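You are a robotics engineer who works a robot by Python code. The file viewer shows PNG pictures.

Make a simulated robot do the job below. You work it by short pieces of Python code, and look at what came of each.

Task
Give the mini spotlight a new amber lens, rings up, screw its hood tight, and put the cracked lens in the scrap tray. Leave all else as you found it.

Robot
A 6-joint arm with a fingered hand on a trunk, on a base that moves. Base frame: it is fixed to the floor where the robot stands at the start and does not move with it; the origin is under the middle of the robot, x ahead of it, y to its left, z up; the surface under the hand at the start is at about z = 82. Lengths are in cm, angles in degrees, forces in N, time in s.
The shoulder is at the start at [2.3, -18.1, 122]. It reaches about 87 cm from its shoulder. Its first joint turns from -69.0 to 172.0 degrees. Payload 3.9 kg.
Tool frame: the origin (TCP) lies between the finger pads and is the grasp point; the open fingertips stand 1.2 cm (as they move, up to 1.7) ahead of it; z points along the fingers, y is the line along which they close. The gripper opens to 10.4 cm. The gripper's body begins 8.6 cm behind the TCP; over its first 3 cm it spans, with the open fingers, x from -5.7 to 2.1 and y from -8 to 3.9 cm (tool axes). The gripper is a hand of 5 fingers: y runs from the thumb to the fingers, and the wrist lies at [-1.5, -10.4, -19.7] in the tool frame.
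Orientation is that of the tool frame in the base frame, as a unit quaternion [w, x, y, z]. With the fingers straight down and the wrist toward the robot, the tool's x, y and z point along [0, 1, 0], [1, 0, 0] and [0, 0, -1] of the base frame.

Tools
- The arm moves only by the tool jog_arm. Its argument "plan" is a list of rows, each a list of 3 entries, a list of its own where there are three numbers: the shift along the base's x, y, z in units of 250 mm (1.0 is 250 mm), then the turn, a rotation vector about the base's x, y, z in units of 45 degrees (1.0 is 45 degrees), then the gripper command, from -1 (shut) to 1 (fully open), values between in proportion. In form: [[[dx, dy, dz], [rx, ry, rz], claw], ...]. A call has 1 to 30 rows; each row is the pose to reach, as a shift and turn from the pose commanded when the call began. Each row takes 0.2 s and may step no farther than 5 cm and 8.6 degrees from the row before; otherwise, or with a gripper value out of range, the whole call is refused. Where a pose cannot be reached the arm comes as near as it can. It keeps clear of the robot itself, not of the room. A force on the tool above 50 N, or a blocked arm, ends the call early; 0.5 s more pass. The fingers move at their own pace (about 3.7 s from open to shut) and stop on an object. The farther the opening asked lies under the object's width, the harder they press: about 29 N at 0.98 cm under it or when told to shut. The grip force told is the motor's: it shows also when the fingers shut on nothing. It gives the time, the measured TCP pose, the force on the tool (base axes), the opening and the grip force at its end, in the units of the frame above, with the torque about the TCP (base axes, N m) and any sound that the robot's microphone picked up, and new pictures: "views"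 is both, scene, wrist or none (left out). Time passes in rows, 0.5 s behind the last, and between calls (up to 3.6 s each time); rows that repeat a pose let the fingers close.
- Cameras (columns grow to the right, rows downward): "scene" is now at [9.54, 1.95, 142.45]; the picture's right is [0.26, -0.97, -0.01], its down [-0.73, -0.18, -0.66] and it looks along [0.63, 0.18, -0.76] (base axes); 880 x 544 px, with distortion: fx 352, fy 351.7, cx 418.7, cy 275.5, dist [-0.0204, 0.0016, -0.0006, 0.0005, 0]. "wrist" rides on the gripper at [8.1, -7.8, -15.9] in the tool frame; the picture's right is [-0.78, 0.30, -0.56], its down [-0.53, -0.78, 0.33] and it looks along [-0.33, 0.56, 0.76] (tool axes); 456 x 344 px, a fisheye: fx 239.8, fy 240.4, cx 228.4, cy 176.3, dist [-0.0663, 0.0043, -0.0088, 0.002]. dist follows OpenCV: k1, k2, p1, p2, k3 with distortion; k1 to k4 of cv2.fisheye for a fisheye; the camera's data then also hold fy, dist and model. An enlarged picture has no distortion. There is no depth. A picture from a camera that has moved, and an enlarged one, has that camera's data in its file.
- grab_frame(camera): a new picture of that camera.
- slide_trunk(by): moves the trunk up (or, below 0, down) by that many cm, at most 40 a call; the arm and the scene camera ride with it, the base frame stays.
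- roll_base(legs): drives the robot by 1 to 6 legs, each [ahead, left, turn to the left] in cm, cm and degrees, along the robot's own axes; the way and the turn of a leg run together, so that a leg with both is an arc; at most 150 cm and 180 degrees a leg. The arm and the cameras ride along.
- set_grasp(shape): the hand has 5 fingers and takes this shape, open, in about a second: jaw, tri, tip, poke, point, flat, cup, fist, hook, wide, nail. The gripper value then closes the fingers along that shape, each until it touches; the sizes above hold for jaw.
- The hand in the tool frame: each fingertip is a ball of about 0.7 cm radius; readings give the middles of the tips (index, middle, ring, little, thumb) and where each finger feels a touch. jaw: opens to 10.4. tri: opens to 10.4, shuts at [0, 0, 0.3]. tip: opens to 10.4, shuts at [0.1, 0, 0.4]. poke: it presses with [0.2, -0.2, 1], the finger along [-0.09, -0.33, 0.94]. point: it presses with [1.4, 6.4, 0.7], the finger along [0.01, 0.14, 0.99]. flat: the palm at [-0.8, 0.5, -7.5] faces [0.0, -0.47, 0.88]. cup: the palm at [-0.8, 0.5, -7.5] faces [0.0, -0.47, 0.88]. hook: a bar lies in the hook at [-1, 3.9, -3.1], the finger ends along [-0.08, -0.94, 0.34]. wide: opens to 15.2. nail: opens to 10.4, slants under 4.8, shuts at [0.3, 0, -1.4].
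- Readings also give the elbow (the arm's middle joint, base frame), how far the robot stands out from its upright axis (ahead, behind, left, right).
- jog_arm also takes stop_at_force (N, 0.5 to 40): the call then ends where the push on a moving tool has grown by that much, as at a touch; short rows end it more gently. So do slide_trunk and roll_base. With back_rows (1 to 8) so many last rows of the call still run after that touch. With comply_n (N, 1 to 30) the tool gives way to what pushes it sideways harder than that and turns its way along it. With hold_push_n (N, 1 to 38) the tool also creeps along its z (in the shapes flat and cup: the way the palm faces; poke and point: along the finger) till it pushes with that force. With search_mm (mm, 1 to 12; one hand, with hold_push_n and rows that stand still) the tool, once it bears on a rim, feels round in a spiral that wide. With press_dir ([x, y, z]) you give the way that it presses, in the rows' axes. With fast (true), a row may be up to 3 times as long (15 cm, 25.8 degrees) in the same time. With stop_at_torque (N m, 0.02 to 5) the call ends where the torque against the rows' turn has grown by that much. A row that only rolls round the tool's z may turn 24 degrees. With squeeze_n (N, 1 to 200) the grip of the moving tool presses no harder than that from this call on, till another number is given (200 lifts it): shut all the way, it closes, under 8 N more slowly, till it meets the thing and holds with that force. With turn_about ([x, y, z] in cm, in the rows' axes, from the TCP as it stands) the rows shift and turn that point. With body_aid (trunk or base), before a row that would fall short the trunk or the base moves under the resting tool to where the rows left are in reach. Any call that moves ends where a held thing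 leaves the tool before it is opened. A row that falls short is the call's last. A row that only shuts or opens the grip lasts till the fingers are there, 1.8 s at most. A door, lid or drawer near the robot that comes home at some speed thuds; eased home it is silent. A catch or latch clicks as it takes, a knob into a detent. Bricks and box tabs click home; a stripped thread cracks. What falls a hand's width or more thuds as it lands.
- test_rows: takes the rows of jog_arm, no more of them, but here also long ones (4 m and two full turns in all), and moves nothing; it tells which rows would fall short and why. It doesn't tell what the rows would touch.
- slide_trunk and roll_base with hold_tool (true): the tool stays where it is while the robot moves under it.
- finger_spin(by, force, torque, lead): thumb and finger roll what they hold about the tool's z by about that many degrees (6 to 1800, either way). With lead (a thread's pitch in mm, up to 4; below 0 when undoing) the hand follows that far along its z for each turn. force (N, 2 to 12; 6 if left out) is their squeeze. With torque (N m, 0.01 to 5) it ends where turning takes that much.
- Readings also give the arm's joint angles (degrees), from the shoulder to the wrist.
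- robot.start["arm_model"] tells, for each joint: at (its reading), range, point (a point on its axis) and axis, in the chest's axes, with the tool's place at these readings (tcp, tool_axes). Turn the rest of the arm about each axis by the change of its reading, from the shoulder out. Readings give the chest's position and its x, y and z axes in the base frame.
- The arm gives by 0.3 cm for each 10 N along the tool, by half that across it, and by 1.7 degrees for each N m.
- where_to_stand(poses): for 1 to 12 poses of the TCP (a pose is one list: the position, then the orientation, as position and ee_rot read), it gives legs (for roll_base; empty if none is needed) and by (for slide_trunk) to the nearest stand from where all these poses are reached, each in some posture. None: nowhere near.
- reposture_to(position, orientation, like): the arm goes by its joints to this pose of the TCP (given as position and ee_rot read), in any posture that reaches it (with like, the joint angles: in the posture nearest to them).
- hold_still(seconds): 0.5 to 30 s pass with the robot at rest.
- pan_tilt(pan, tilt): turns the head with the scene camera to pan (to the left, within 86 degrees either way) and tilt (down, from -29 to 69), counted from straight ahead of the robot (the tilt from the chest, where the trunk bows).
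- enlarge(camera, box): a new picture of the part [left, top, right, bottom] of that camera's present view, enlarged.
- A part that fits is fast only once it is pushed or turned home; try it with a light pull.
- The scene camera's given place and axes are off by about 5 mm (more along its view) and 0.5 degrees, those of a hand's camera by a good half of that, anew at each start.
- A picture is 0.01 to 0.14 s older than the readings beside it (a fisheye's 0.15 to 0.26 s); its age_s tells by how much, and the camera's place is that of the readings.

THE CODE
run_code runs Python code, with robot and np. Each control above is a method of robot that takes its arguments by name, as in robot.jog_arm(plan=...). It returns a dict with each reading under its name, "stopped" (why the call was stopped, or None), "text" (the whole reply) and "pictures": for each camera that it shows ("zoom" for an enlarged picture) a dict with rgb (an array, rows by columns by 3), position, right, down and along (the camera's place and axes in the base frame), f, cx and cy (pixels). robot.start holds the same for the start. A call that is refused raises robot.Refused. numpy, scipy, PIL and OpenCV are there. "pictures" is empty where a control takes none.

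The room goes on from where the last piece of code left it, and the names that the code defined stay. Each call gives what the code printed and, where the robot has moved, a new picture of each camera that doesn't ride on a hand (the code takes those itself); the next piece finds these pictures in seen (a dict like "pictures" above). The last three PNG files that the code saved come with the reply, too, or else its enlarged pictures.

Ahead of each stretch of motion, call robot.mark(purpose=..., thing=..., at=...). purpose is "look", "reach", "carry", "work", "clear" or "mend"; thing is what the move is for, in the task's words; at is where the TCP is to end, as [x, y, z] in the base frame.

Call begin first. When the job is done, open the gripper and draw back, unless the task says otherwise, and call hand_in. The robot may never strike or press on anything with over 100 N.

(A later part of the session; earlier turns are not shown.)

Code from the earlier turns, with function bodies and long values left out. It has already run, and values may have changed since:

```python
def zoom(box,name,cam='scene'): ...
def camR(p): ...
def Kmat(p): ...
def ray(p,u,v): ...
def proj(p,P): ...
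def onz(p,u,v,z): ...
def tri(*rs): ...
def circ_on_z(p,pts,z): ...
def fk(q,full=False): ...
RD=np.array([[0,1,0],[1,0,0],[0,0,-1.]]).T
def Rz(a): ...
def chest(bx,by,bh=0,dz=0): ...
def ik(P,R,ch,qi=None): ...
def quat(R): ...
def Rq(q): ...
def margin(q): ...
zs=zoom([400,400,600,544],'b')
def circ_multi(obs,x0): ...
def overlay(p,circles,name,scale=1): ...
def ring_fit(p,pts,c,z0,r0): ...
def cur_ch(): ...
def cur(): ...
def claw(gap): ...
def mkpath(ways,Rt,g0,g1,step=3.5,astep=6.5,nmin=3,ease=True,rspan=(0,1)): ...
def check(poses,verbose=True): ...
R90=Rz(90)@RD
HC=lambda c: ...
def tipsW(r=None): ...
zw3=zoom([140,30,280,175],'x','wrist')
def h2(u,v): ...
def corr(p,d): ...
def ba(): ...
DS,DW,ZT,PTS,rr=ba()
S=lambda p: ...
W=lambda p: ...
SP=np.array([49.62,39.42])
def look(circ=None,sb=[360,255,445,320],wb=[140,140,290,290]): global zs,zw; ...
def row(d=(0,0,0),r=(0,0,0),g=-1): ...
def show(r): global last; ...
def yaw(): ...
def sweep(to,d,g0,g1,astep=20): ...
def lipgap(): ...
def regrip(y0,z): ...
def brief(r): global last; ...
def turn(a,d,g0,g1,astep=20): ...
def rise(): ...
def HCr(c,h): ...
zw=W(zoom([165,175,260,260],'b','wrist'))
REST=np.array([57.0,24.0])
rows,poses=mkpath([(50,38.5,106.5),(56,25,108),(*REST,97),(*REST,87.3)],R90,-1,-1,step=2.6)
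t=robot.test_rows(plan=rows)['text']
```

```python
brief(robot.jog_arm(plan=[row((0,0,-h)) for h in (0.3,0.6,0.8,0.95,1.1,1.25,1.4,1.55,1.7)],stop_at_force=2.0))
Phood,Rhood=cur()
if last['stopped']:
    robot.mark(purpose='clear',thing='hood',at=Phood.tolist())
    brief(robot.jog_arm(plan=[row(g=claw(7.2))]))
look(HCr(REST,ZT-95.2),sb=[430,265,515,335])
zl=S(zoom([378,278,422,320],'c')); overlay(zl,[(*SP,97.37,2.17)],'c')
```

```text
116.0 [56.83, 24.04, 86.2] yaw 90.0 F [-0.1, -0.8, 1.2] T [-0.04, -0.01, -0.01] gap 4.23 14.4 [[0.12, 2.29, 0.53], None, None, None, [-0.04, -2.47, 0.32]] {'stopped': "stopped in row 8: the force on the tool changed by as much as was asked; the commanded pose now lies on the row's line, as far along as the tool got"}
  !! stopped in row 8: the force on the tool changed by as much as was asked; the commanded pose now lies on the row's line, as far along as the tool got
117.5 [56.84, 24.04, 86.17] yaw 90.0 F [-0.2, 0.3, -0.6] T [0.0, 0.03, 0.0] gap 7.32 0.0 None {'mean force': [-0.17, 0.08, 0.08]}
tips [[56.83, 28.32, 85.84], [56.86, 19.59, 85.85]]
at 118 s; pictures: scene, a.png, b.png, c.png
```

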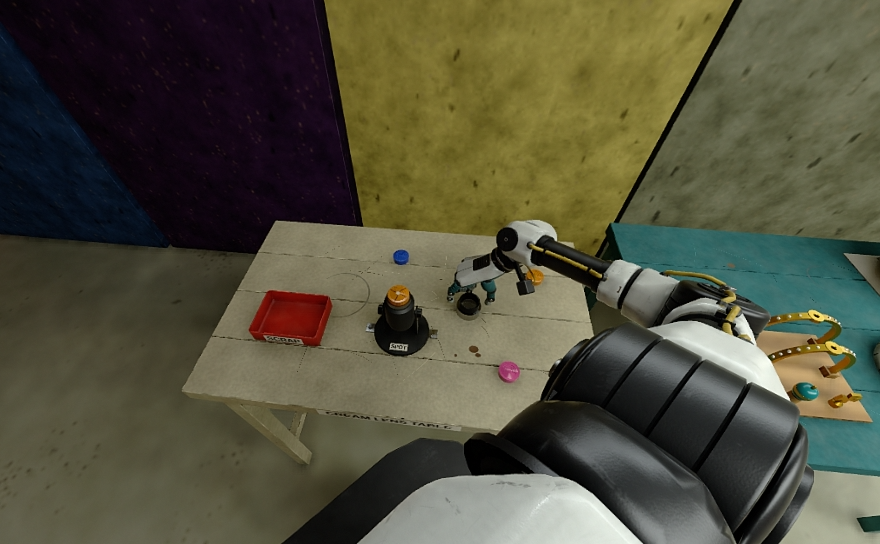

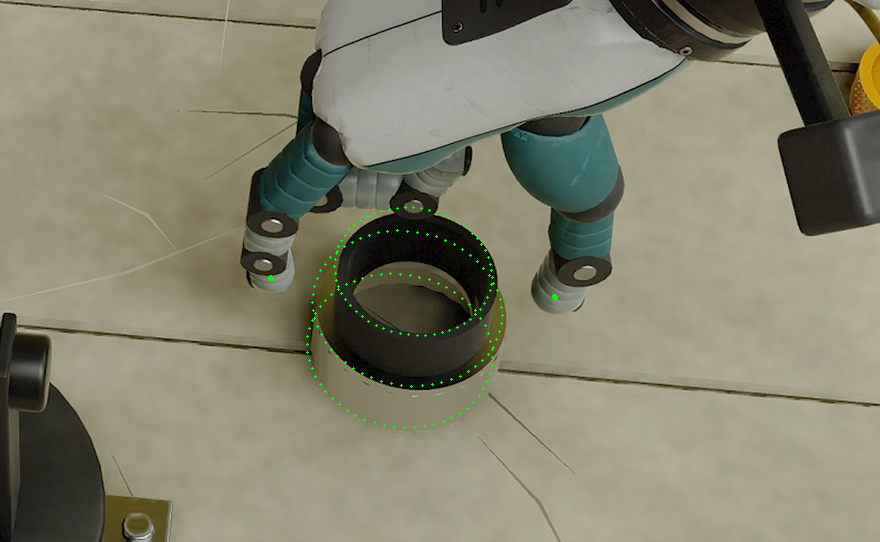

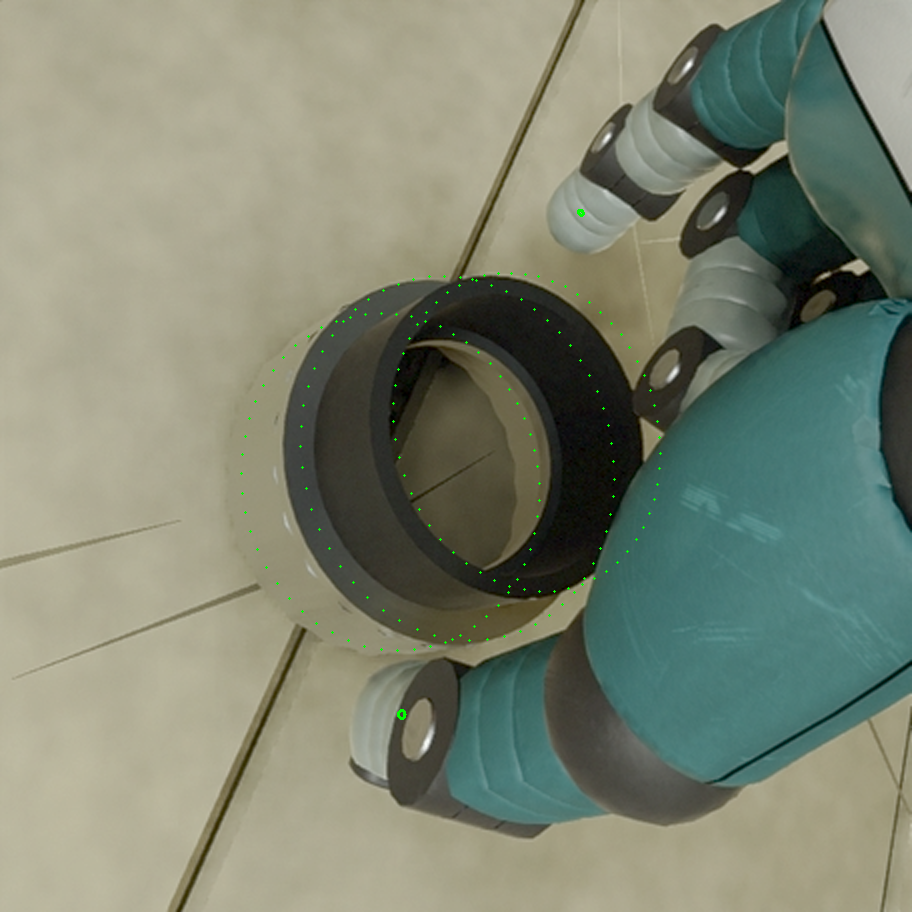

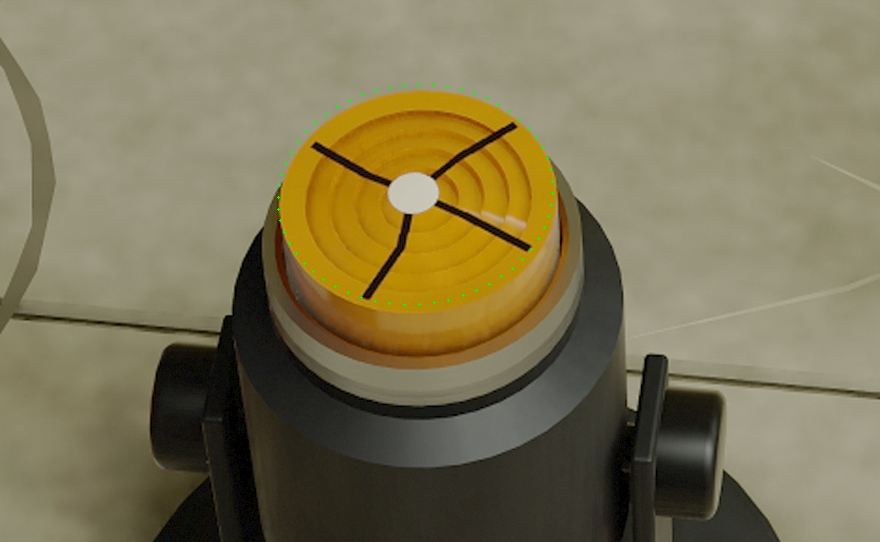

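```python
lt=[(281,203),(420,90),(557,200),(415,313),(320,123),(517,121),(320,281),(517,279)]
for z in (97.1,97.2,97.3,97.4): print(z,circ_on_z(zl,lt,z))
print('lens top',ring_fit(zl,lt,SP,97,2.2))
print('lens/seat',ring_fit(zl,[(287,275),(325,330),(415,357),(510,327),(560,255)],SP,96,2.2))
print('seat inner top',ring_fit(zl,[(275,255),(315,335),(415,369),(520,335),(569,250)],SP,96,2.2))
print('seat outer top',ring_fit(zl,[(263,250),(308,343),(415,380),(530,341),(582,245)],SP,96,2.2))
print('neck bottom',ring_fit(zl,[(268,295),(315,372),(415,406),(525,368),(580,285)],SP,96,2.2))
ht=[(337,262),(410,212),(497,280),(425,336),(355,227),(470,230),(362,315),(482,318)]
print('hood rest',circ_on_z(zs,ht,ZT+4.3))
hwp=[h2(*a) for a in [(370,410),(400,320),(495,275),(590,325),(643,450),(530,598),(415,535)]]
print(circ_on_z(zw,hwp,ZT+4.3))
rows,poses=mkpath([(*REST,97),(56,25,107),(49.6,39.45,107),(49.58,39.45,99.5)],R90,claw(7.2),claw(6.4),step=3.2)
check(poses); t=robot.test_rows(plan=rows)['text']; print(t)
```

```text
97.1 (array([49.68, 39.39,  2.2 ]), np.float64(0.049))
97.2 (array([49.61, 39.37,  2.2 ]), np.float64(0.049))
97.3 (array([49.53, 39.36,  2.19]), np.float64(0.049))
97.4 (array([49.46, 39.34,  2.19]), np.float64(0.049))
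lens top (array([97.17,  2.2 ]), np.float64(0.064))
lens/seat (array([96.01,  2.23]), np.float64(0.039))
seat inner top (array([95.87,  2.36]), np.float64(0.031))
seat outer top (array([95.87,  2.55]), np.float64(0.04))
neck bottom (array([95.14,  2.53]), np.float64(0.029))
hood rest (array([56.9 , 23.88,  2.42]), np.float64(0.094))
(array([56.71, 23.77,  2.4 ]), np.float64(0.05))
[56.8 24.  86.7] [-13.  60.   0.  93.  89. -53. -56.] 0.0 51.0 [ 33.  -2. 117.]
[56.9 24.  88.1] [-15.  63.   0.  95.  92. -51. -54.] 0.0 48.8 [ 34.  -3. 119.]
[56.8 24.1 90.5] [-19.  70.   0.  99.  97. -47. -52.] 0.0 45.3 [ 35.  -4. 122.]
[56.7 24.4 93.5] [-25.  82.   0. 102. 107. -38. -51.] 0.0 40.7 [ 37.  -4. 128.]
[56.3 25.1 96.3] [-39. 106.   0. 100. 147. -25. -74.] 0.42 16.7 [ 42.   1. 139.]
[55.8 26.1 99.1] [-33. 103.   0. 104. 133. -28. -60.] 1.46 30.7 [ 41.   0. 139.]
[ 55.   27.7 101.4] [-26.  98.   0. 109. 118. -33. -45.] 1.93 35.2 [ 40.  -1. 137.]
[ 54.   29.9 103.2] [-21.  95.   0. 114. 107. -37. -33.] 1.72 29.8 [ 40.  -2. 136.]
[ 52.8  32.4 104.1] [-18.  92.   0. 120.  97. -39. -23.] 0.86 24.5 [ 39.  -3. 134.]
[ 51.6  35.1 104.2] [-27. 106.   0. 123.  98. -23. -16.] 0.0 20.9 [ 41.   1. 141.]
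[ 50.4  37.6 103.1] [-37. 118.   0. 124.  89.  -8.  -2.] 0.0 20.0 [ 43.   6. 145.]
[ 49.8  39.1 101.4] [-45. 119.   0. 121.  51.  -2.  33.] 0.0 20.6 [ 44.   7. 143.]
[ 49.6  39.4 100. ] [-49. 118.   0. 116.  23.   3.  59.] 0.51 16.6 [ 44.   7. 142.]
[49.6 39.4 99.5] [-50. 118.   0. 116.  24.   3.  58.] 0.84 16.2 [ 44.   7. 142.]
would fall short: row 5, 6, 7, 8, 9, 10, 13, 14 (row 5: the arm can't take that pose from this posture; short by 1.1 cm and 0.0 degrees; another posture of the arm reaches the last pose; with body_aid the robot looks for a place from which the rows are in reach)
fingertips at the last pose, as now bent (base frame): [[49.7, 43.8, 99.1], [50.6, 39.1, 104.2], [52.2, 38.8, 105.1], [53.3, 38.7, 105.8], [49.7, 35.1, 99.2]]
at 118 s; pictures: scene
```

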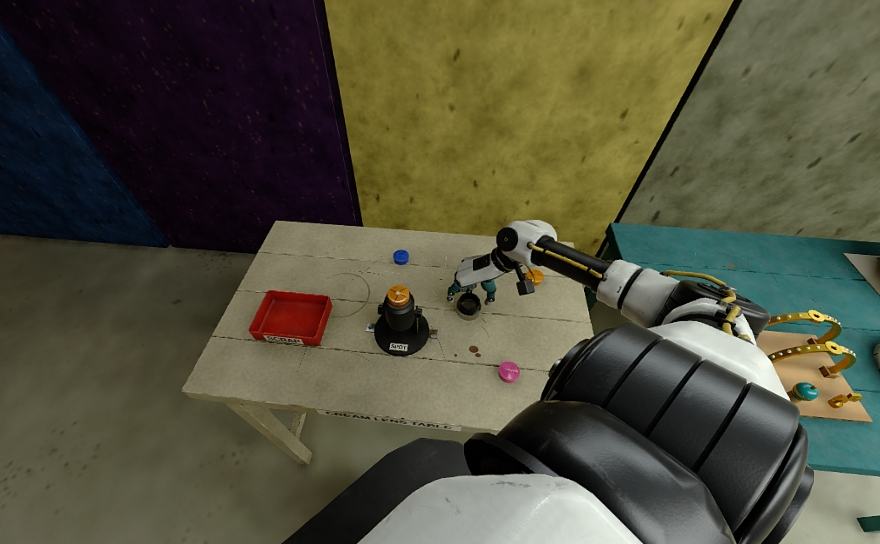

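```python
R110=Rz(110)@RD
rows,poses=mkpath([(57,24.5,96),(58,28,107),(49.6,39.45,106.5),(49.58,39.45,99.5)],R110,claw(7.2),claw(6.4),step=3.2,rspan=(0.03,0.7))
check(poses); t=robot.test_rows(plan=rows)['text']; print(t)
ch=cur_ch()
for y in (0,15,30,45,60,75):
    for z in (83.5,88):
        q,e=ik((68.4,6.5,z),Rz(y)@RD,ch,[0,40,0,100,50,-70,-20]); print(y,z,q.round(0),round(e,2))
```

```text
[56.8 24.1 86.7] [-13.  60.   0.  93.  89. -53. -55.] 0.0 50.9 [ 33.  -2. 117.]
[56.9 24.2 88.3] [-14.  63.   0.  95.  92. -53. -55.] 0.0 49.0 [ 34.  -3. 119.]
[56.9 24.6 91. ] [-15.  68.   0.  97.  97. -52. -55.] 0.0 46.5 [ 35.  -4. 121.]
[56.9 25.3 94. ] [-15.  74.   0. 100. 102. -52. -55.] 0.0 44.1 [ 36.  -4. 124.]
[56.7 26.4 96.9] [-14.  78.   0. 102. 105. -54. -55.] 0.0 41.8 [ 37.  -4. 126.]
[56.2 27.9 99.6] [-11.  78.   0. 105. 105. -57. -54.] 0.0 39.4 [ 38.  -3. 127.]
[ 55.3  29.8 101.8] [ -5.  75.   0. 107. 102. -64. -50.] 0.0 36.8 [ 38.  -3. 125.]
[ 54.1  32.2 103.4] [  2.  68.   0. 110.  96. -73. -47.] 0.0 34.3 [ 38.  -1. 122.]
[ 52.6  34.8 104. ] [  7.  60.   0. 112.  90. -81. -43.] 0.0 31.6 [ 37.   2. 118.]
[ 51.   37.4 103.4] [ 10.  52.   0. 115.  83. -86. -40.] 0.0 28.7 [ 37.   5. 114.]
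[ 49.9  39.  101.6] [ 10.  45.   0. 115.  77. -89. -40.] 0.0 25.6 [ 35.   7. 112.]
[ 49.6  39.4 100. ] [ 10.  42.   0. 114.  74. -90. -41.] 0.0 25.2 [ 34.   8. 110.]
[49.6 39.4 99.5] [  9.  41.   0. 113.  73. -90. -42.] 0.0 25.3 [ 34.   8. 110.]
every row is in reach
fingertips at the last pose, as now bent (base frame): [[48.2, 43.5, 99.1], [50.7, 39.4, 104.2], [52.3, 39.7, 105.1], [53.3, 39.9, 105.8], [51.2, 35.3, 99.2]]
0 83.5 [-20.  55.   0.  76.  26. -35.  56.] 0.0
0 88 [-33.  68.   0.  85.  28. -33.  72.] 0.0
15 83.5 [-22.  59.   0.  75.  44. -27.  31.] 0.0
15 88 [-37.  72.   0.  82.  40. -20.  53.] 0.0
30 83.5 [-19.  62.   0.  72.  74. -26.  -7.] 0.0
30 88 [-35.  76.   0.  80.  75. -16.  10.] 0.0
45 83.5 [-11.  62.   0.  62.  97. -37. -44.] 0.0
45 88 [-24.  74.   0.  71. 108. -29. -39.] 0.0
60 83.5 [  3.  59.   0.  47. 101. -54. -71.] 0.0
60 88 [ -9.  69.   0.  59. 110. -49. -63.] 0.0
75 83.5 [ 27.  55.   0.  22.  89. -71. -96.] 0.69
75 88 [ 10.  62.   0.  43. 101. -69. -83.] 0.0
at 118 s; pictures: scene
```

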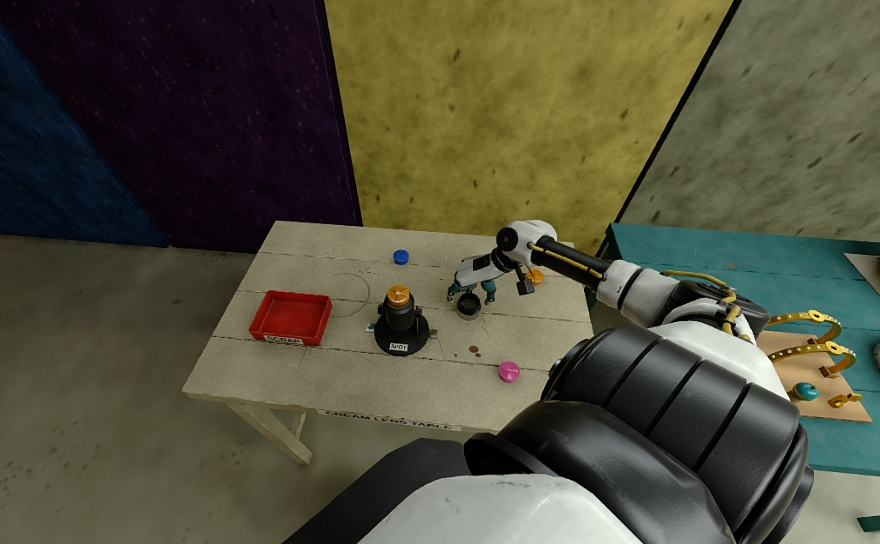

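```python
robot.mark(purpose='reach',thing='cracked lens',at=[49.6,39.45,97.0])
rows,poses=mkpath([(57,24.5,96),(59,28,108),(49.6,39.45,106.5),(49.6,39.45,103),(49.6,39.45,97.05)],R110,claw(7.2),claw(6.4),step=3.2,rspan=(0.03,0.65))
check(poses); t=robot.test_rows(plan=rows)['text']; print(t)
if t.startswith('every'):
    brief(robot.jog_arm(plan=rows)); print(last['fingertips'])
    LC=[(*SP,97.2,2.2),(*SP,95.87,2.55)]
    look(LC,sb=[365,265,435,320])
```

```text
[56.9 24.1 86.7] [-13.  60.   0.  93.  89. -53. -55.] 0.0 51.0 [ 33.  -2. 117.]
[56.9 24.2 88.2] [-14.  63.   0.  95.  92. -53. -55.] 0.0 49.1 [ 34.  -3. 119.]
[57.  24.5 90.7] [-15.  67.   0.  97.  96. -53. -55.] 0.0 46.9 [ 35.  -3. 121.]
[57.  25.2 93.8] [-15.  73.   0.  99. 101. -53. -55.] 0.0 44.5 [ 36.  -4. 124.]
[56.9 26.3 96.7] [-14.  76.   0. 102. 104. -54. -55.] 0.0 42.3 [ 37.  -4. 126.]
[56.4 27.8 99.4] [-10.  77.   0. 104. 104. -58. -54.] 0.0 40.0 [ 38.  -3. 126.]
[ 55.7  29.7 101.7] [ -4.  74.   0. 107. 101. -65. -50.] 0.0 37.5 [ 38.  -2. 125.]
[ 54.5  32.  103.4] [  3.  68.   0. 109.  96. -73. -47.] 0.0 34.9 [ 38.  -1. 122.]
[ 53.   34.6 104.2] [  8.  61.   0. 112.  91. -81. -43.] 0.0 32.2 [ 38.   2. 118.]
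[ 51.3  37.2 103.7] [ 10.  53.   0. 114.  84. -86. -40.] 0.0 28.9 [ 37.   4. 115.]
[ 50.   39.  101.5] [ 10.  45.   0. 115.  77. -89. -40.] 0.0 25.7 [ 35.   7. 112.]
[49.6 39.4 99.1] [  9.  41.   0. 113.  73. -90. -42.] 0.0 25.5 [ 34.   8. 110.]
[49.6 39.4 97.6] [  8.  39.   0. 112.  71. -89. -44.] 0.0 25.9 [ 33.   8. 109.]
[49.6 39.4 97. ] [  8.  39.   0. 111.  71. -89. -45.] 0.0 26.1 [ 33.   8. 109.]
every row is in reach
fingertips at the last pose, as now bent (base frame): [[48.2, 43.5, 96.7], [50.7, 39.4, 101.8], [52.3, 39.7, 102.7], [53.3, 39.9, 103.4], [51.2, 35.3, 96.8]]
120.7 [49.71, 39.49, 97.2] yaw 109.8 F [0.2, -0.5, 0.3] T [-0.01, 0.01, 0.02] gap 6.63 0.1 None {}
[[-0.01, 3.9, 0.3], [-0.88, -0.45, -4.76], [-2.47, -0.7, -5.57], [-3.67, -0.78, -6.15], [0.01, -3.96, 0.32]]
tips [[48.4, 43.16, 96.9], [51.04, 35.76, 96.88]]
at 121 s; pictures: scene, a.png, b.png
```

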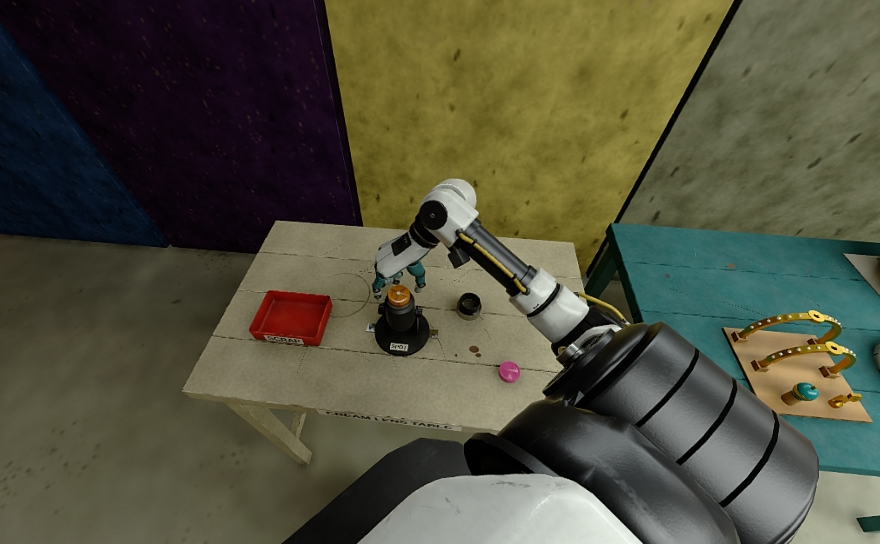

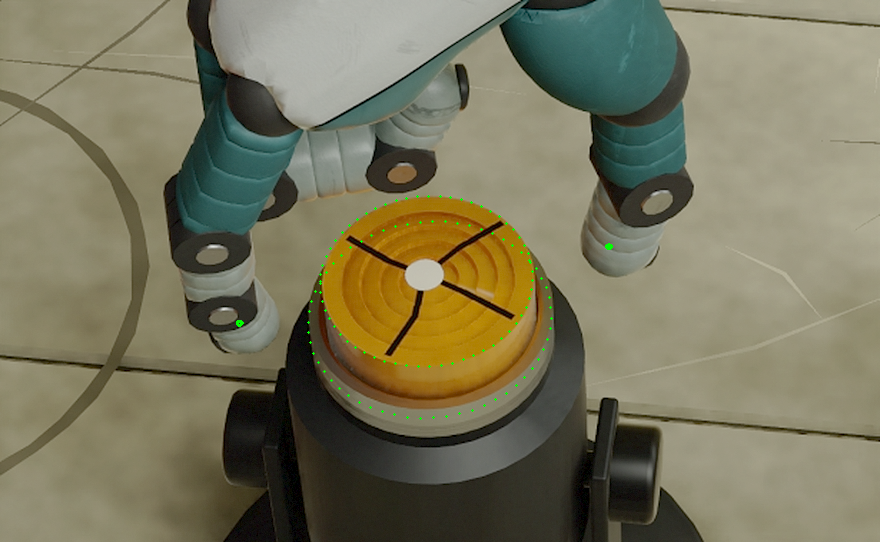

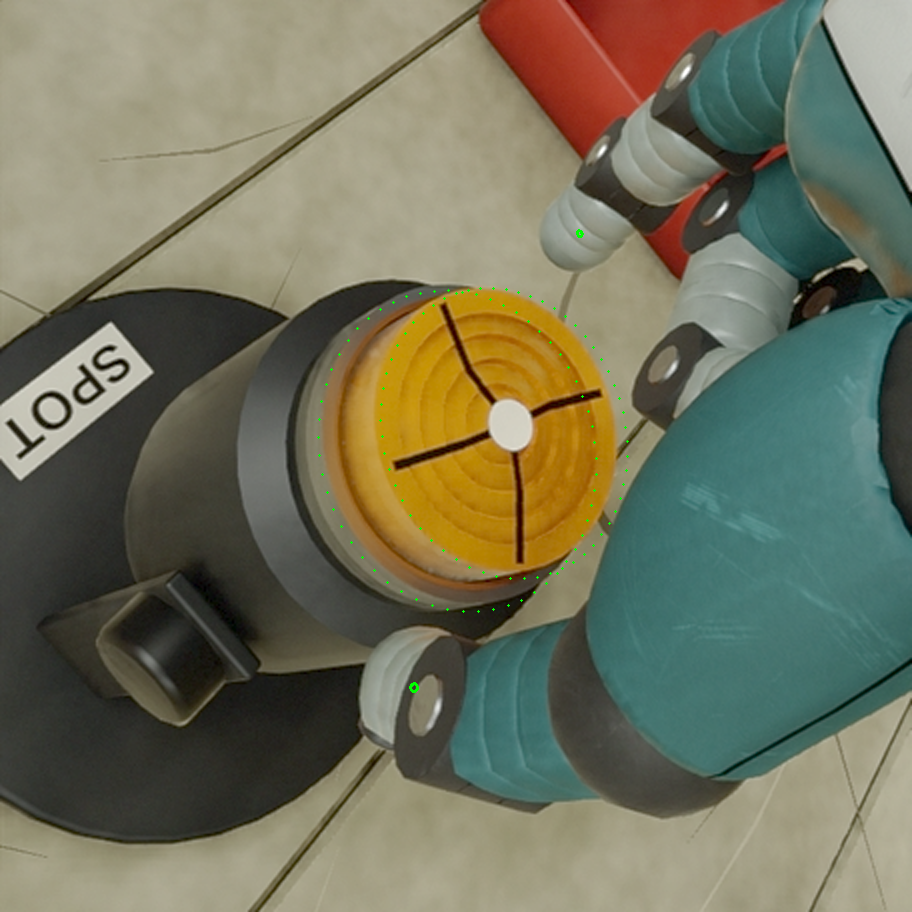

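```python
brief(robot.jog_arm(plan=[row((-.08,-.03,-.2),g=claw(5.6)),row((-.08,-.03,-.2))],squeeze_n=9)); print(last['fingertips'])
Plens,Rlens=cur()
look(LC,sb=[365,265,435,320]); zw_ref=zw; zs_ref=zs
zt=S(zoom([240,280,345,355],'c')); overlay(zt,[(50.5,65.5,ZT+.3,2.2)],'c')
```

```text
122.7 [49.53, 39.44, 97.09] yaw 109.8 F [0.4, -0.4, 1.7] T [0.05, 0.01, 0.0] gap 4.01 8.9 [[0.01, 2.35, 0.52], None, None, None, [0.1, -2.1, 0.26]] {}
[[0.0, 2.73, 0.38], [-0.92, -0.32, -5.13], [-2.56, -0.72, -6.12], [-3.59, -0.86, -6.66], [-0.01, -2.78, 0.25]]
tips [[48.6, 42.01, 96.72], [50.48, 36.83, 96.83]]
at 123 s; pictures: scene, a.png, b.png, c.png
```

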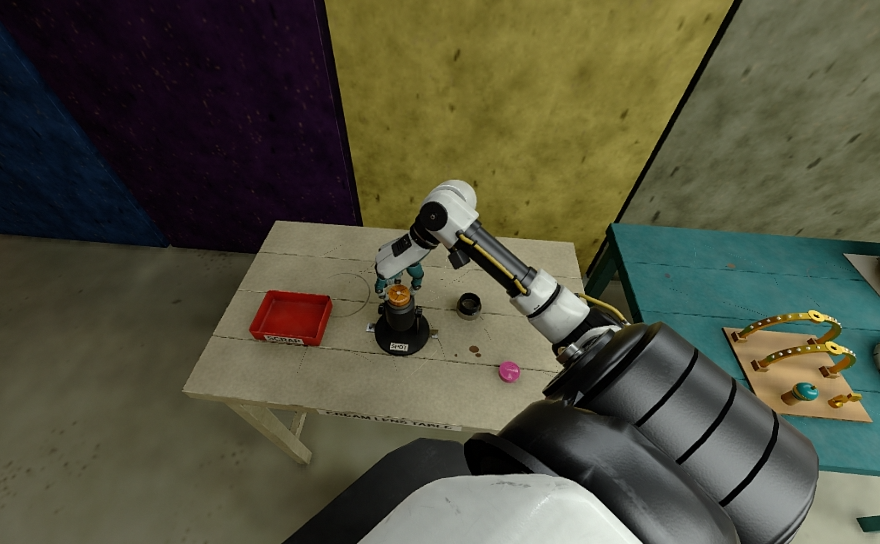

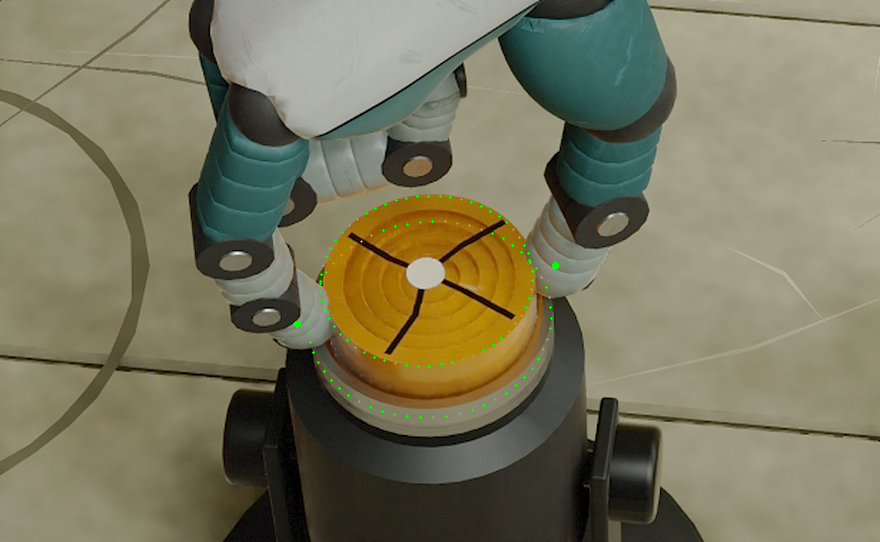

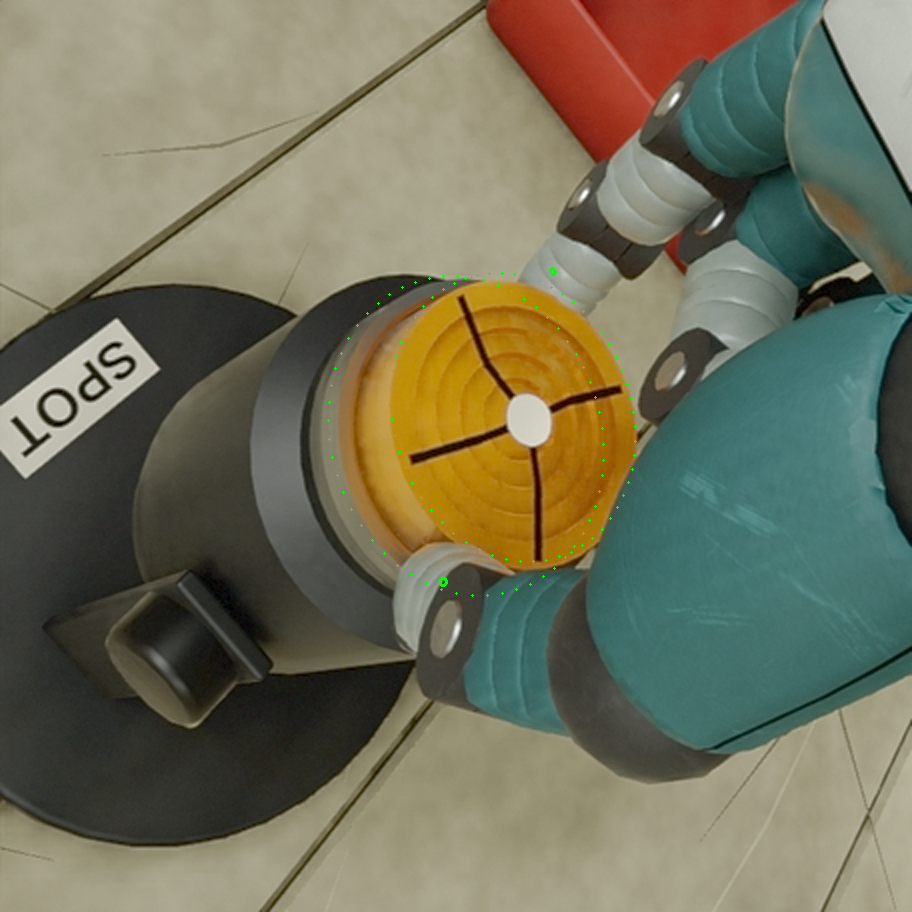

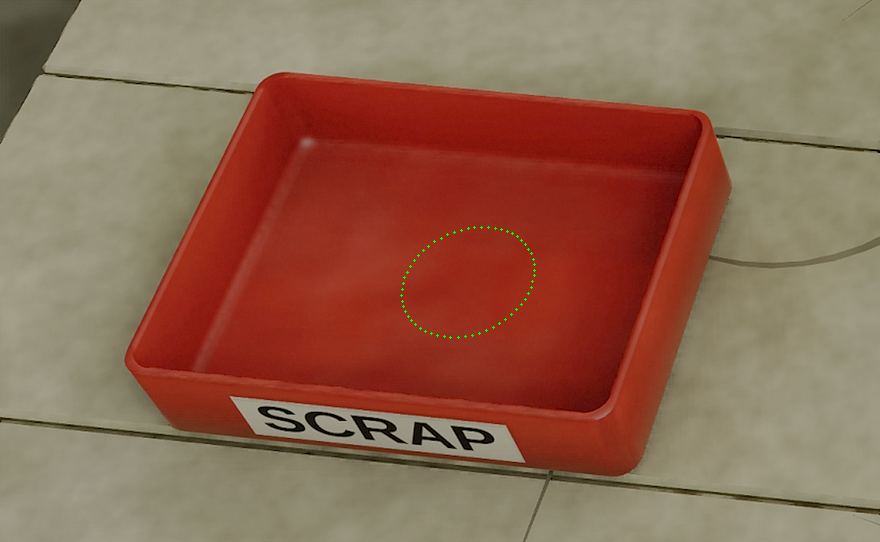

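```python
cs=np.array([onz(zt,*uv,ZT+3.8) for uv in [(120,366),(268,70),(714,112),(607,421)]]); print(cs, cs.mean(0))
print('h',tri(ray(zt,128,360),ray(W(zw3),*h2(478,423))))
TR=cs.mean(0)[:2]+[-0.3,0]
robot.mark(purpose='carry',thing='cracked lens',at=[*TR.round(1).tolist(),84.0])
P,R=cur()
rows,poses=mkpath([(*P[:2],102),(*P[:2],104.5),(TR[0],TR[1]-6,105),(*TR,95),(*TR,85.2)],R90,-1,-1,step=2.8,rspan=(0.1,0.85))
check(poses); t=robot.test_rows(plan=rows)['text']; print(t)
```

```text
[[44.35 73.77 86.03]
 [56.14 73.42 86.03]
 [55.72 57.6  86.03]
 [43.8  57.89 86.03]] [50.   65.67 86.03]
h (array([44.35, 73.37, 86.2 ]), [0.15183739174222838, 0.1518373917422449])
[49.5 39.4 97.4] [  8.  40.   0. 112.  71. -89. -44.] 0.0 26.4 [ 33.   8. 109.]
[49.5 39.5 98.4] [  8.  41.   0. 113.  72. -89. -43.] 0.0 26.1 [ 34.   8. 110.]
[49.5 39.8 99.9] [ 10.  41.   0. 114.  73. -90. -41.] 0.0 24.8 [ 34.   8. 110.]
[ 49.5  41.3 101.5] [ 13.  38.   0. 114.  71. -94. -39.] 0.0 21.1 [ 34.  10. 109.]
[ 49.6  43.8 102.3] [ 18.  32.   0. 113.  65. -99. -37.] 0.0 16.4 [ 34.  14. 108.]
[ 49.6  46.4 102.5] [  21.   25.    0.  111.   58. -102.  -37.] 0.0 13.0 [ 33.  18. 107.]
[ 49.6  49.  102.2] [  24.   18.    0.  108.   51. -104.  -38.] 0.0 11.3 [ 32.  22. 107.]
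[ 49.6  51.6 101.7] [  26.   13.    0.  104.   45. -104.  -39.] 0.0 11.3 [ 31.  25. 106.]
[ 49.6  54.1 100.9] [  28.    8.    0.  100.   39. -102.  -40.] 0.0 12.8 [ 30.  28. 107.]
[49.7 56.5 99.8] [ 30.   4.   0.  95.  34. -99. -41.] 0.0 15.5 [ 29.  30. 107.]
[49.7 58.8 98.5] [ 31.   1.   0.  90.  29. -96. -42.] 0.0 19.2 [ 28.  32. 107.]
[49.7 60.8 96.8] [ 32.  -1.   0.  85.  26. -91. -43.] 0.0 21.5 [ 27.  33. 108.]
[49.7 62.6 94.8] [ 33.  -3.   0.  80.  23. -86. -43.] 0.0 19.6 [ 27.  34. 108.]
[49.7 64.  92.6] [ 34.  -5.   0.  74.  21. -81. -43.] 0.0 18.3 [ 26.  35. 108.]
[49.7 65.  90.2] [ 34.  -5.   0.  69.  20. -76. -43.] 0.0 17.5 [ 26.  36. 109.]
[49.7 65.5 88. ] [ 35.  -6.   0.  63.  21. -71. -45.] 0.0 17.4 [ 26.  36. 109.]
[49.7 65.6 86.5] [ 35.  -6.   0.  60.  21. -68. -46.] 0.0 17.4 [ 27.  36. 109.]
[49.7 65.7 85.5] [ 36.  -5.   0.  58.  22. -67. -47.] 0.0 17.5 [ 27.  36. 109.]
[49.7 65.7 85.2] [ 36.  -5.   0.  57.  22. -66. -47.] 0.0 17.6 [ 27.  36. 109.]
every row is in reach
fingertips at the last pose, as now bent (base frame): [[49.8, 68.4, 84.6], [50.7, 65.3, 90.2], [52.3, 64.9, 91.1], [53.4, 64.9, 91.6], [49.8, 63.0, 84.7]]
at 123 s; pictures: scene
```

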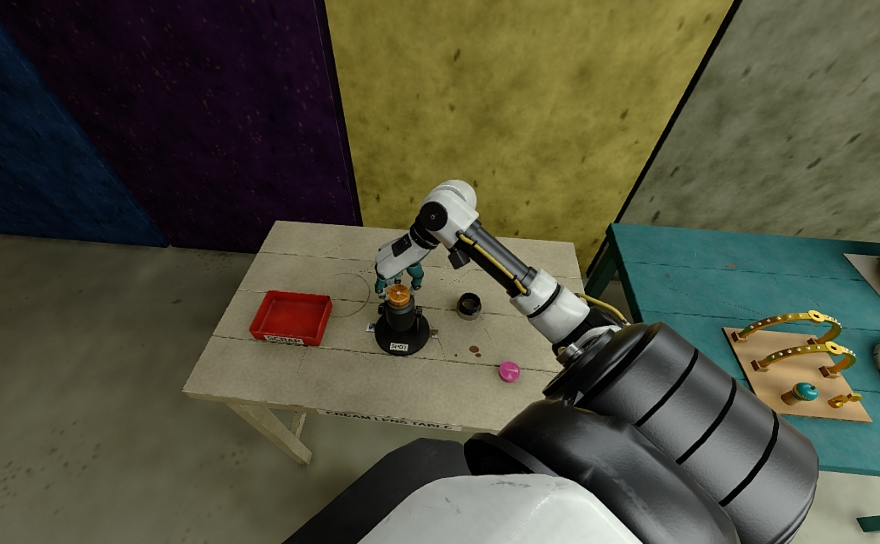

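```python
brief(robot.jog_arm(plan=rows))
look([],sb=[240,270,345,355])
zl=S(zoom([378,280,422,322],'c')); overlay(zl,[(*SP,95.87,2.55)],'c')
```

```text
127.1 [49.72, 65.67, 85.0] yaw 90.1 F [-0.7, 0.1, -0.8] T [0.0, -0.03, -0.01] gap 3.83 8.4 [[-0.09, 2.29, 0.45], None, None, None, [-0.02, -2.15, 0.29]] {}
tips [[49.72, 68.4, 84.63], [49.68, 63.06, 84.68]]
at 127 s; pictures: scene, a.png, b.png, c.png
```

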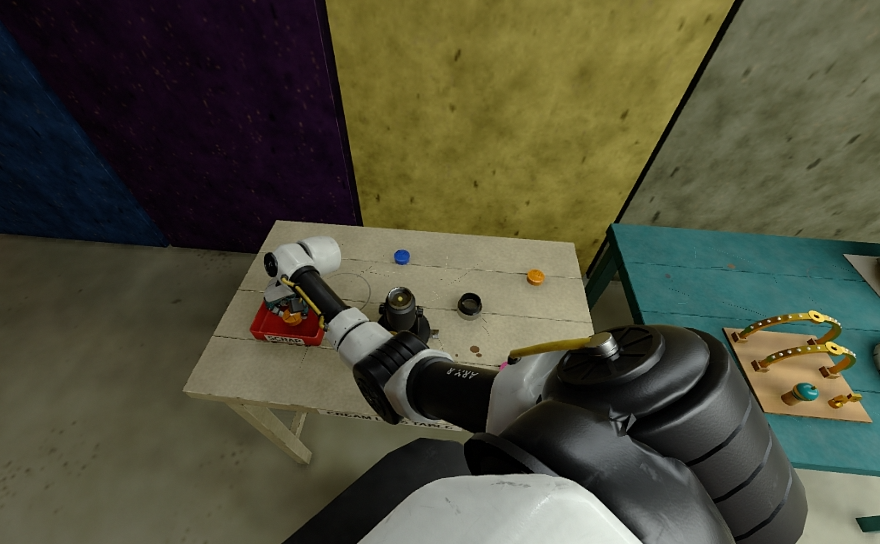

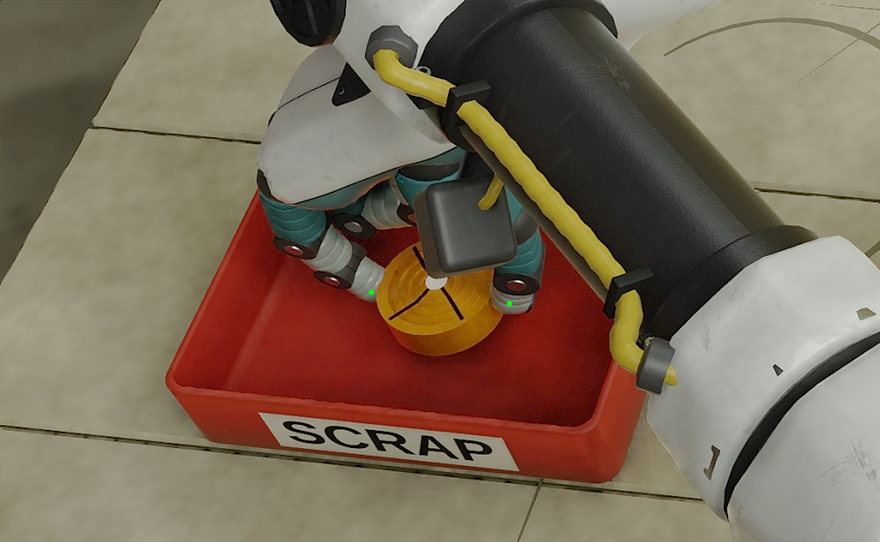

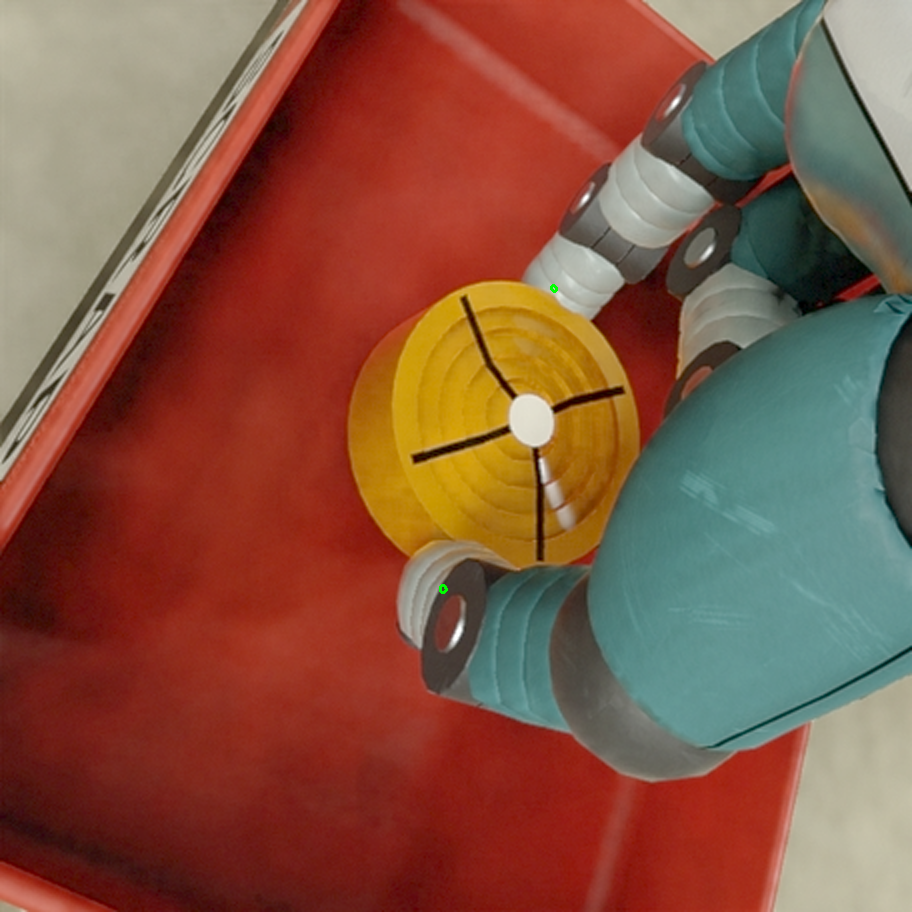

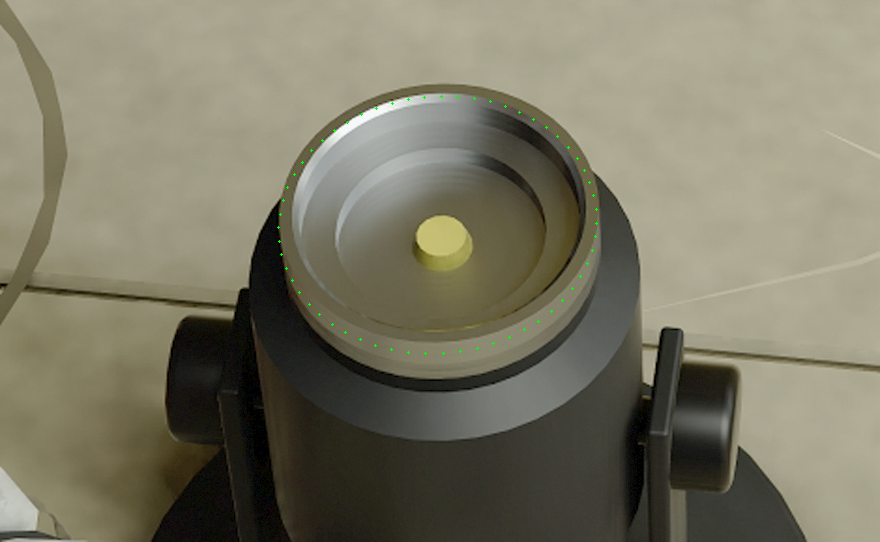

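```python
print('rim',ring_fit(zl,[(280,220),(440,84),(600,210),(440,341),(325,122),(555,122),(328,305),(553,302)],SP,96,2.5), circ_on_z(zl,[(280,220),(440,84),(600,210),(440,341),(325,122),(555,122),(328,305),(553,302)],96.2))
brief(robot.jog_arm(plan=[row((0,0,-h)) for h in (0.3,0.6,0.8,0.95,1.1,1.25,1.4,1.55,1.7)],stop_at_force=2.0))
if last['stopped']:
    robot.mark(purpose='clear',thing='cracked lens',at=cur()[0].tolist())
    brief(robot.jog_arm(plan=[row(g=claw(6.2))]))
look([],sb=[240,270,345,355])
za=S(zoom([512,258,558,296],'c')); AMB=np.array([68.35,6.5]); overlay(za,[(*AMB,ZT+1.55,2.2),(*AMB,ZT,2.2)],'c')
```

```text
rim (array([96.19,  2.56]), np.float64(0.077)) (array([49.63, 39.37,  2.56]), np.float64(0.056))
129.2 [49.86, 65.71, 83.85] yaw 90.1 F [-0.1, 0.5, 0.3] T [-0.03, 0.02, -0.01] gap 3.82 8.9 [[-0.1, 2.32, 0.48], None, None, None, [0.0, -2.07, 0.24]] {'stopped': "stopped in row 8: the force on the tool changed by as much as was asked; the commanded pose now lies on the row's line, as far along as the tool got"}
  !! stopped in row 8: the force on the tool changed by as much as was asked; the commanded pose now lies on the row's line, as far along as the tool got
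130.7 [49.84, 65.7, 83.85] yaw 90.1 F [0.5, 0.7, -0.8] T [-0.01, 0.0, -0.01] gap 6.28 0.0 None {'mean force': [0.06, -0.01, -0.11]}
tips [[49.9, 69.52, 83.4], [49.86, 61.72, 83.6]]
at 131 s; pictures: scene, a.png, b.png, c.png
```

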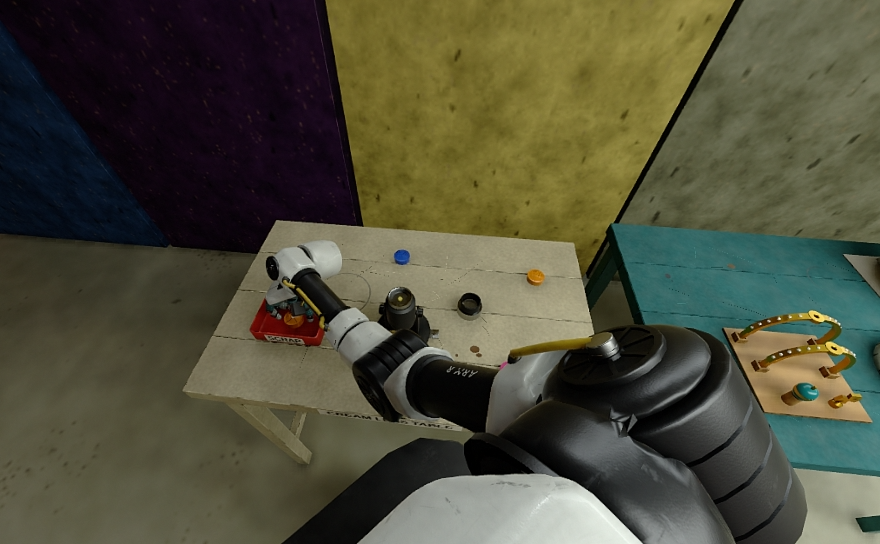

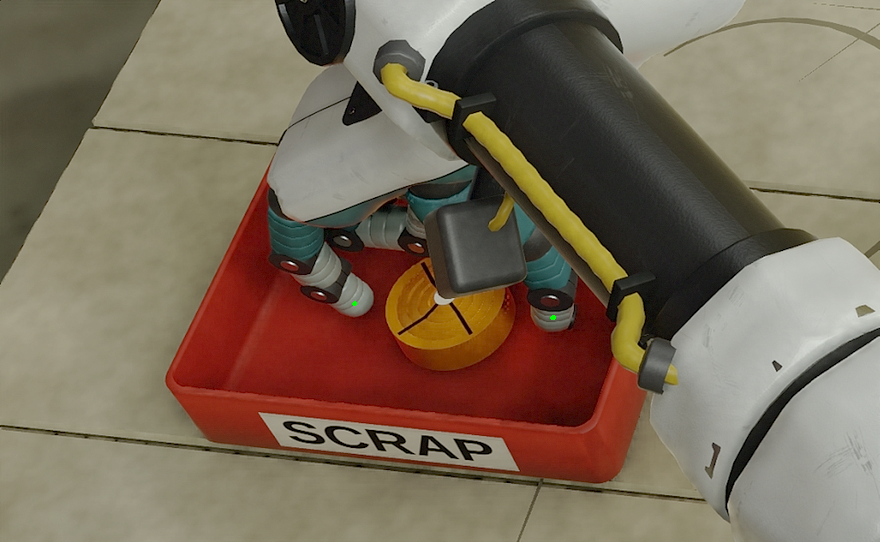

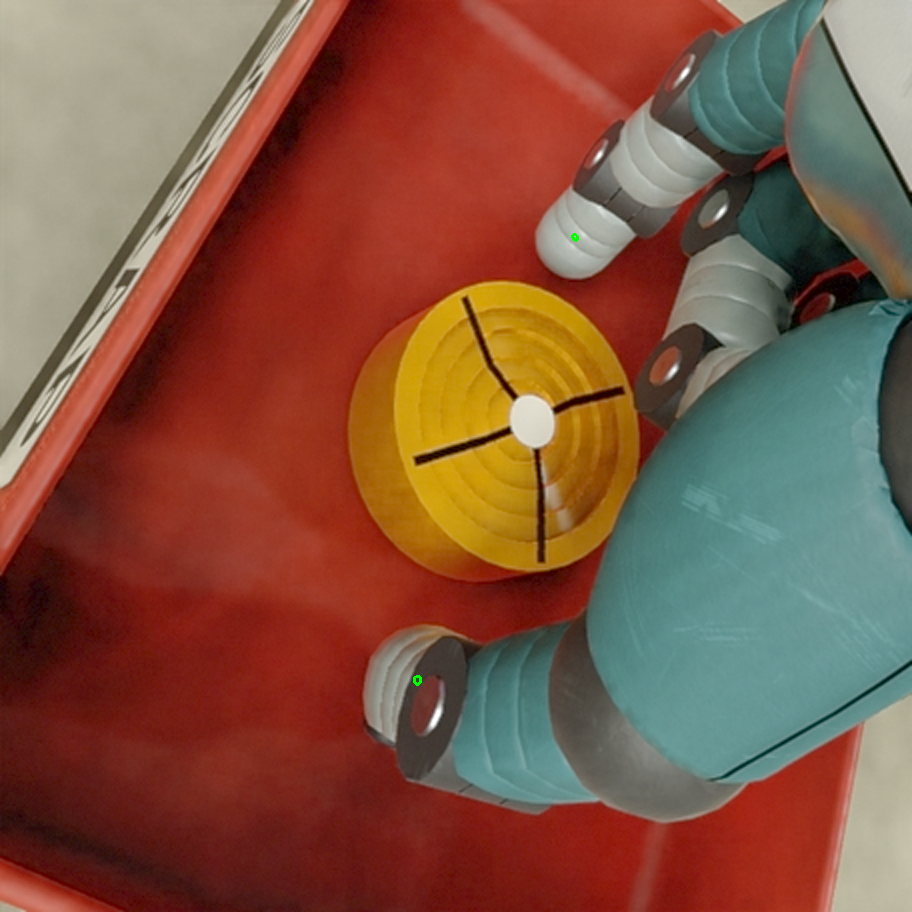

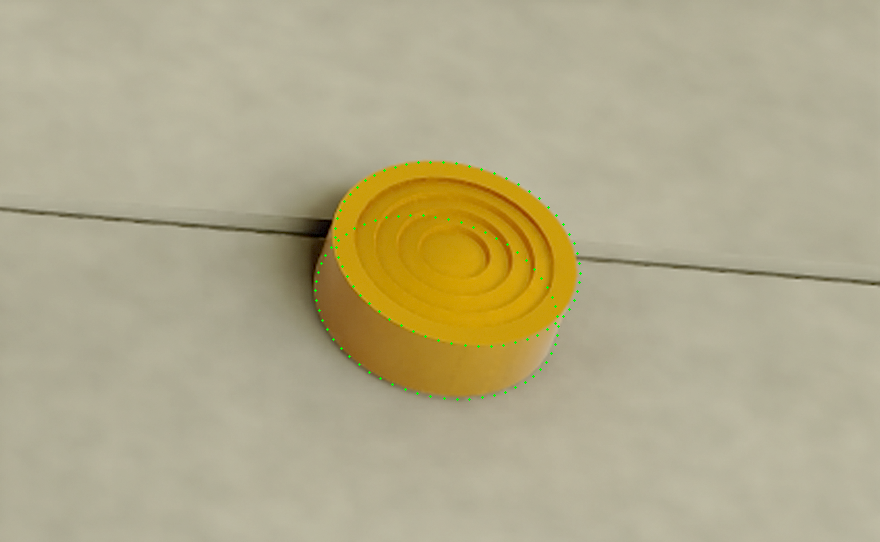

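```python
AMB=np.array([68.37,6.55]); R55=Rz(55)@RD
P,R=cur()
rows,poses=mkpath([(*P[:2],98),(52,58,108),(64,36,107),(68,12,93),(*AMB,90),(*AMB,85.8)],R55,claw(6.2),claw(6.6),step=4.4,rspan=(0.5,0.97))
check(poses); t=robot.test_rows(plan=rows)['text']; print(t)
```

```text
[49.8 65.7 84.3] [ 36.  -5.   0.  54.  23. -64. -49.] 0.0 18.1 [ 27.  36. 109.]
[49.9 65.7 85.6] [ 36.  -5.   0.  57.  22. -66. -47.] 0.0 18.0 [ 27.  36. 109.]
[49.9 65.4 87.7] [ 35.  -5.   0.  62.  22. -70. -46.] 0.0 18.0 [ 27.  36. 109.]
[50.2 64.8 90.6] [ 34.  -5.   0.  69.  21. -76. -44.] 0.0 18.5 [ 27.  36. 109.]
[50.7 63.3 94. ] [ 34.  -3.   0.  76.  23. -83. -42.] 0.0 20.0 [ 27.  35. 109.]
[51.8 60.6 97.3] [ 33.   1.   0.  84.  26. -89. -39.] 0.0 23.5 [ 28.  33. 108.]
[53.1 57.2 99.5] [ 32.   6.   0.  90.  31. -93. -37.] 0.0 21.6 [ 30.  31. 108.]
[ 54.6  53.4 101. ] [ 31.  13.   0.  94.  38. -95. -35.] 0.0 19.5 [ 32.  27. 108.]
[ 56.1  49.5 101.7] [ 28.  21.   0.  97.  46. -95. -34.] 0.0 19.9 [ 34.  23. 108.]
[ 57.6  45.4 101.9] [ 25.  29.   0.  99.  54. -92. -33.] 0.0 22.5 [ 35.  18. 109.]
[ 59.1  41.4 101.7] [ 21.  38.   0.  99.  63. -88. -34.] 0.0 26.9 [ 37.  13. 111.]
[ 60.5  37.3 101.1] [ 16.  46.   0.  99.  70. -82. -34.] 0.0 33.5 [ 37.   8. 113.]
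[ 61.8  33.3 100.3] [ 10.  55.   0.  99.  76. -73. -32.] 0.0 42.4 [ 37.   4. 116.]
[63.  29.3 99.3] [  2.  64.   0.  97.  83. -63. -32.] 0.0 47.0 [ 37.   0. 120.]
[64.2 25.3 98. ] [ -7.  71.   0.  94.  91. -52. -34.] 0.0 49.6 [ 37.  -2. 123.]
[65.3 21.4 96.5] [-15.  78.   0.  91. 100. -43. -38.] 0.0 51.3 [ 37.  -3. 127.]
[66.2 17.6 94.8] [-20.  81.   0.  85. 109. -38. -44.] 0.0 45.8 [ 37.  -4. 128.]
[67.1 13.8 92.9] [-21.  79.   0.  79. 113. -37. -49.] 0.0 44.6 [ 37.  -4. 128.]
[67.8 10.6 90.9] [-19.  76.   0.  73. 113. -39. -52.] 0.0 46.6 [ 36.  -4. 126.]
[68.1  8.3 89.1] [-16.  72.   0.  67. 111. -41. -54.] 0.0 49.9 [ 36.  -3. 124.]
[68.3  7.  87.4] [-12.  68.   0.  62. 109. -43. -57.] 0.0 53.8 [ 35.  -3. 122.]
[68.4  6.6 86.2] [ -9.  66.   0.  59. 107. -45. -59.] 0.0 56.5 [ 35.  -2. 120.]
[68.4  6.6 85.8] [ -7.  65.   0.  57. 106. -46. -60.] 0.0 55.4 [ 35.  -2. 120.]
every row is in reach
fingertips at the last pose, as now bent (base frame): [[70.5, 9.6, 85.4], [68.8, 5.7, 90.5], [70.0, 4.5, 91.5], [70.8, 3.8, 92.1], [66.1, 3.3, 85.6]]
at 131 s; pictures: scene
```

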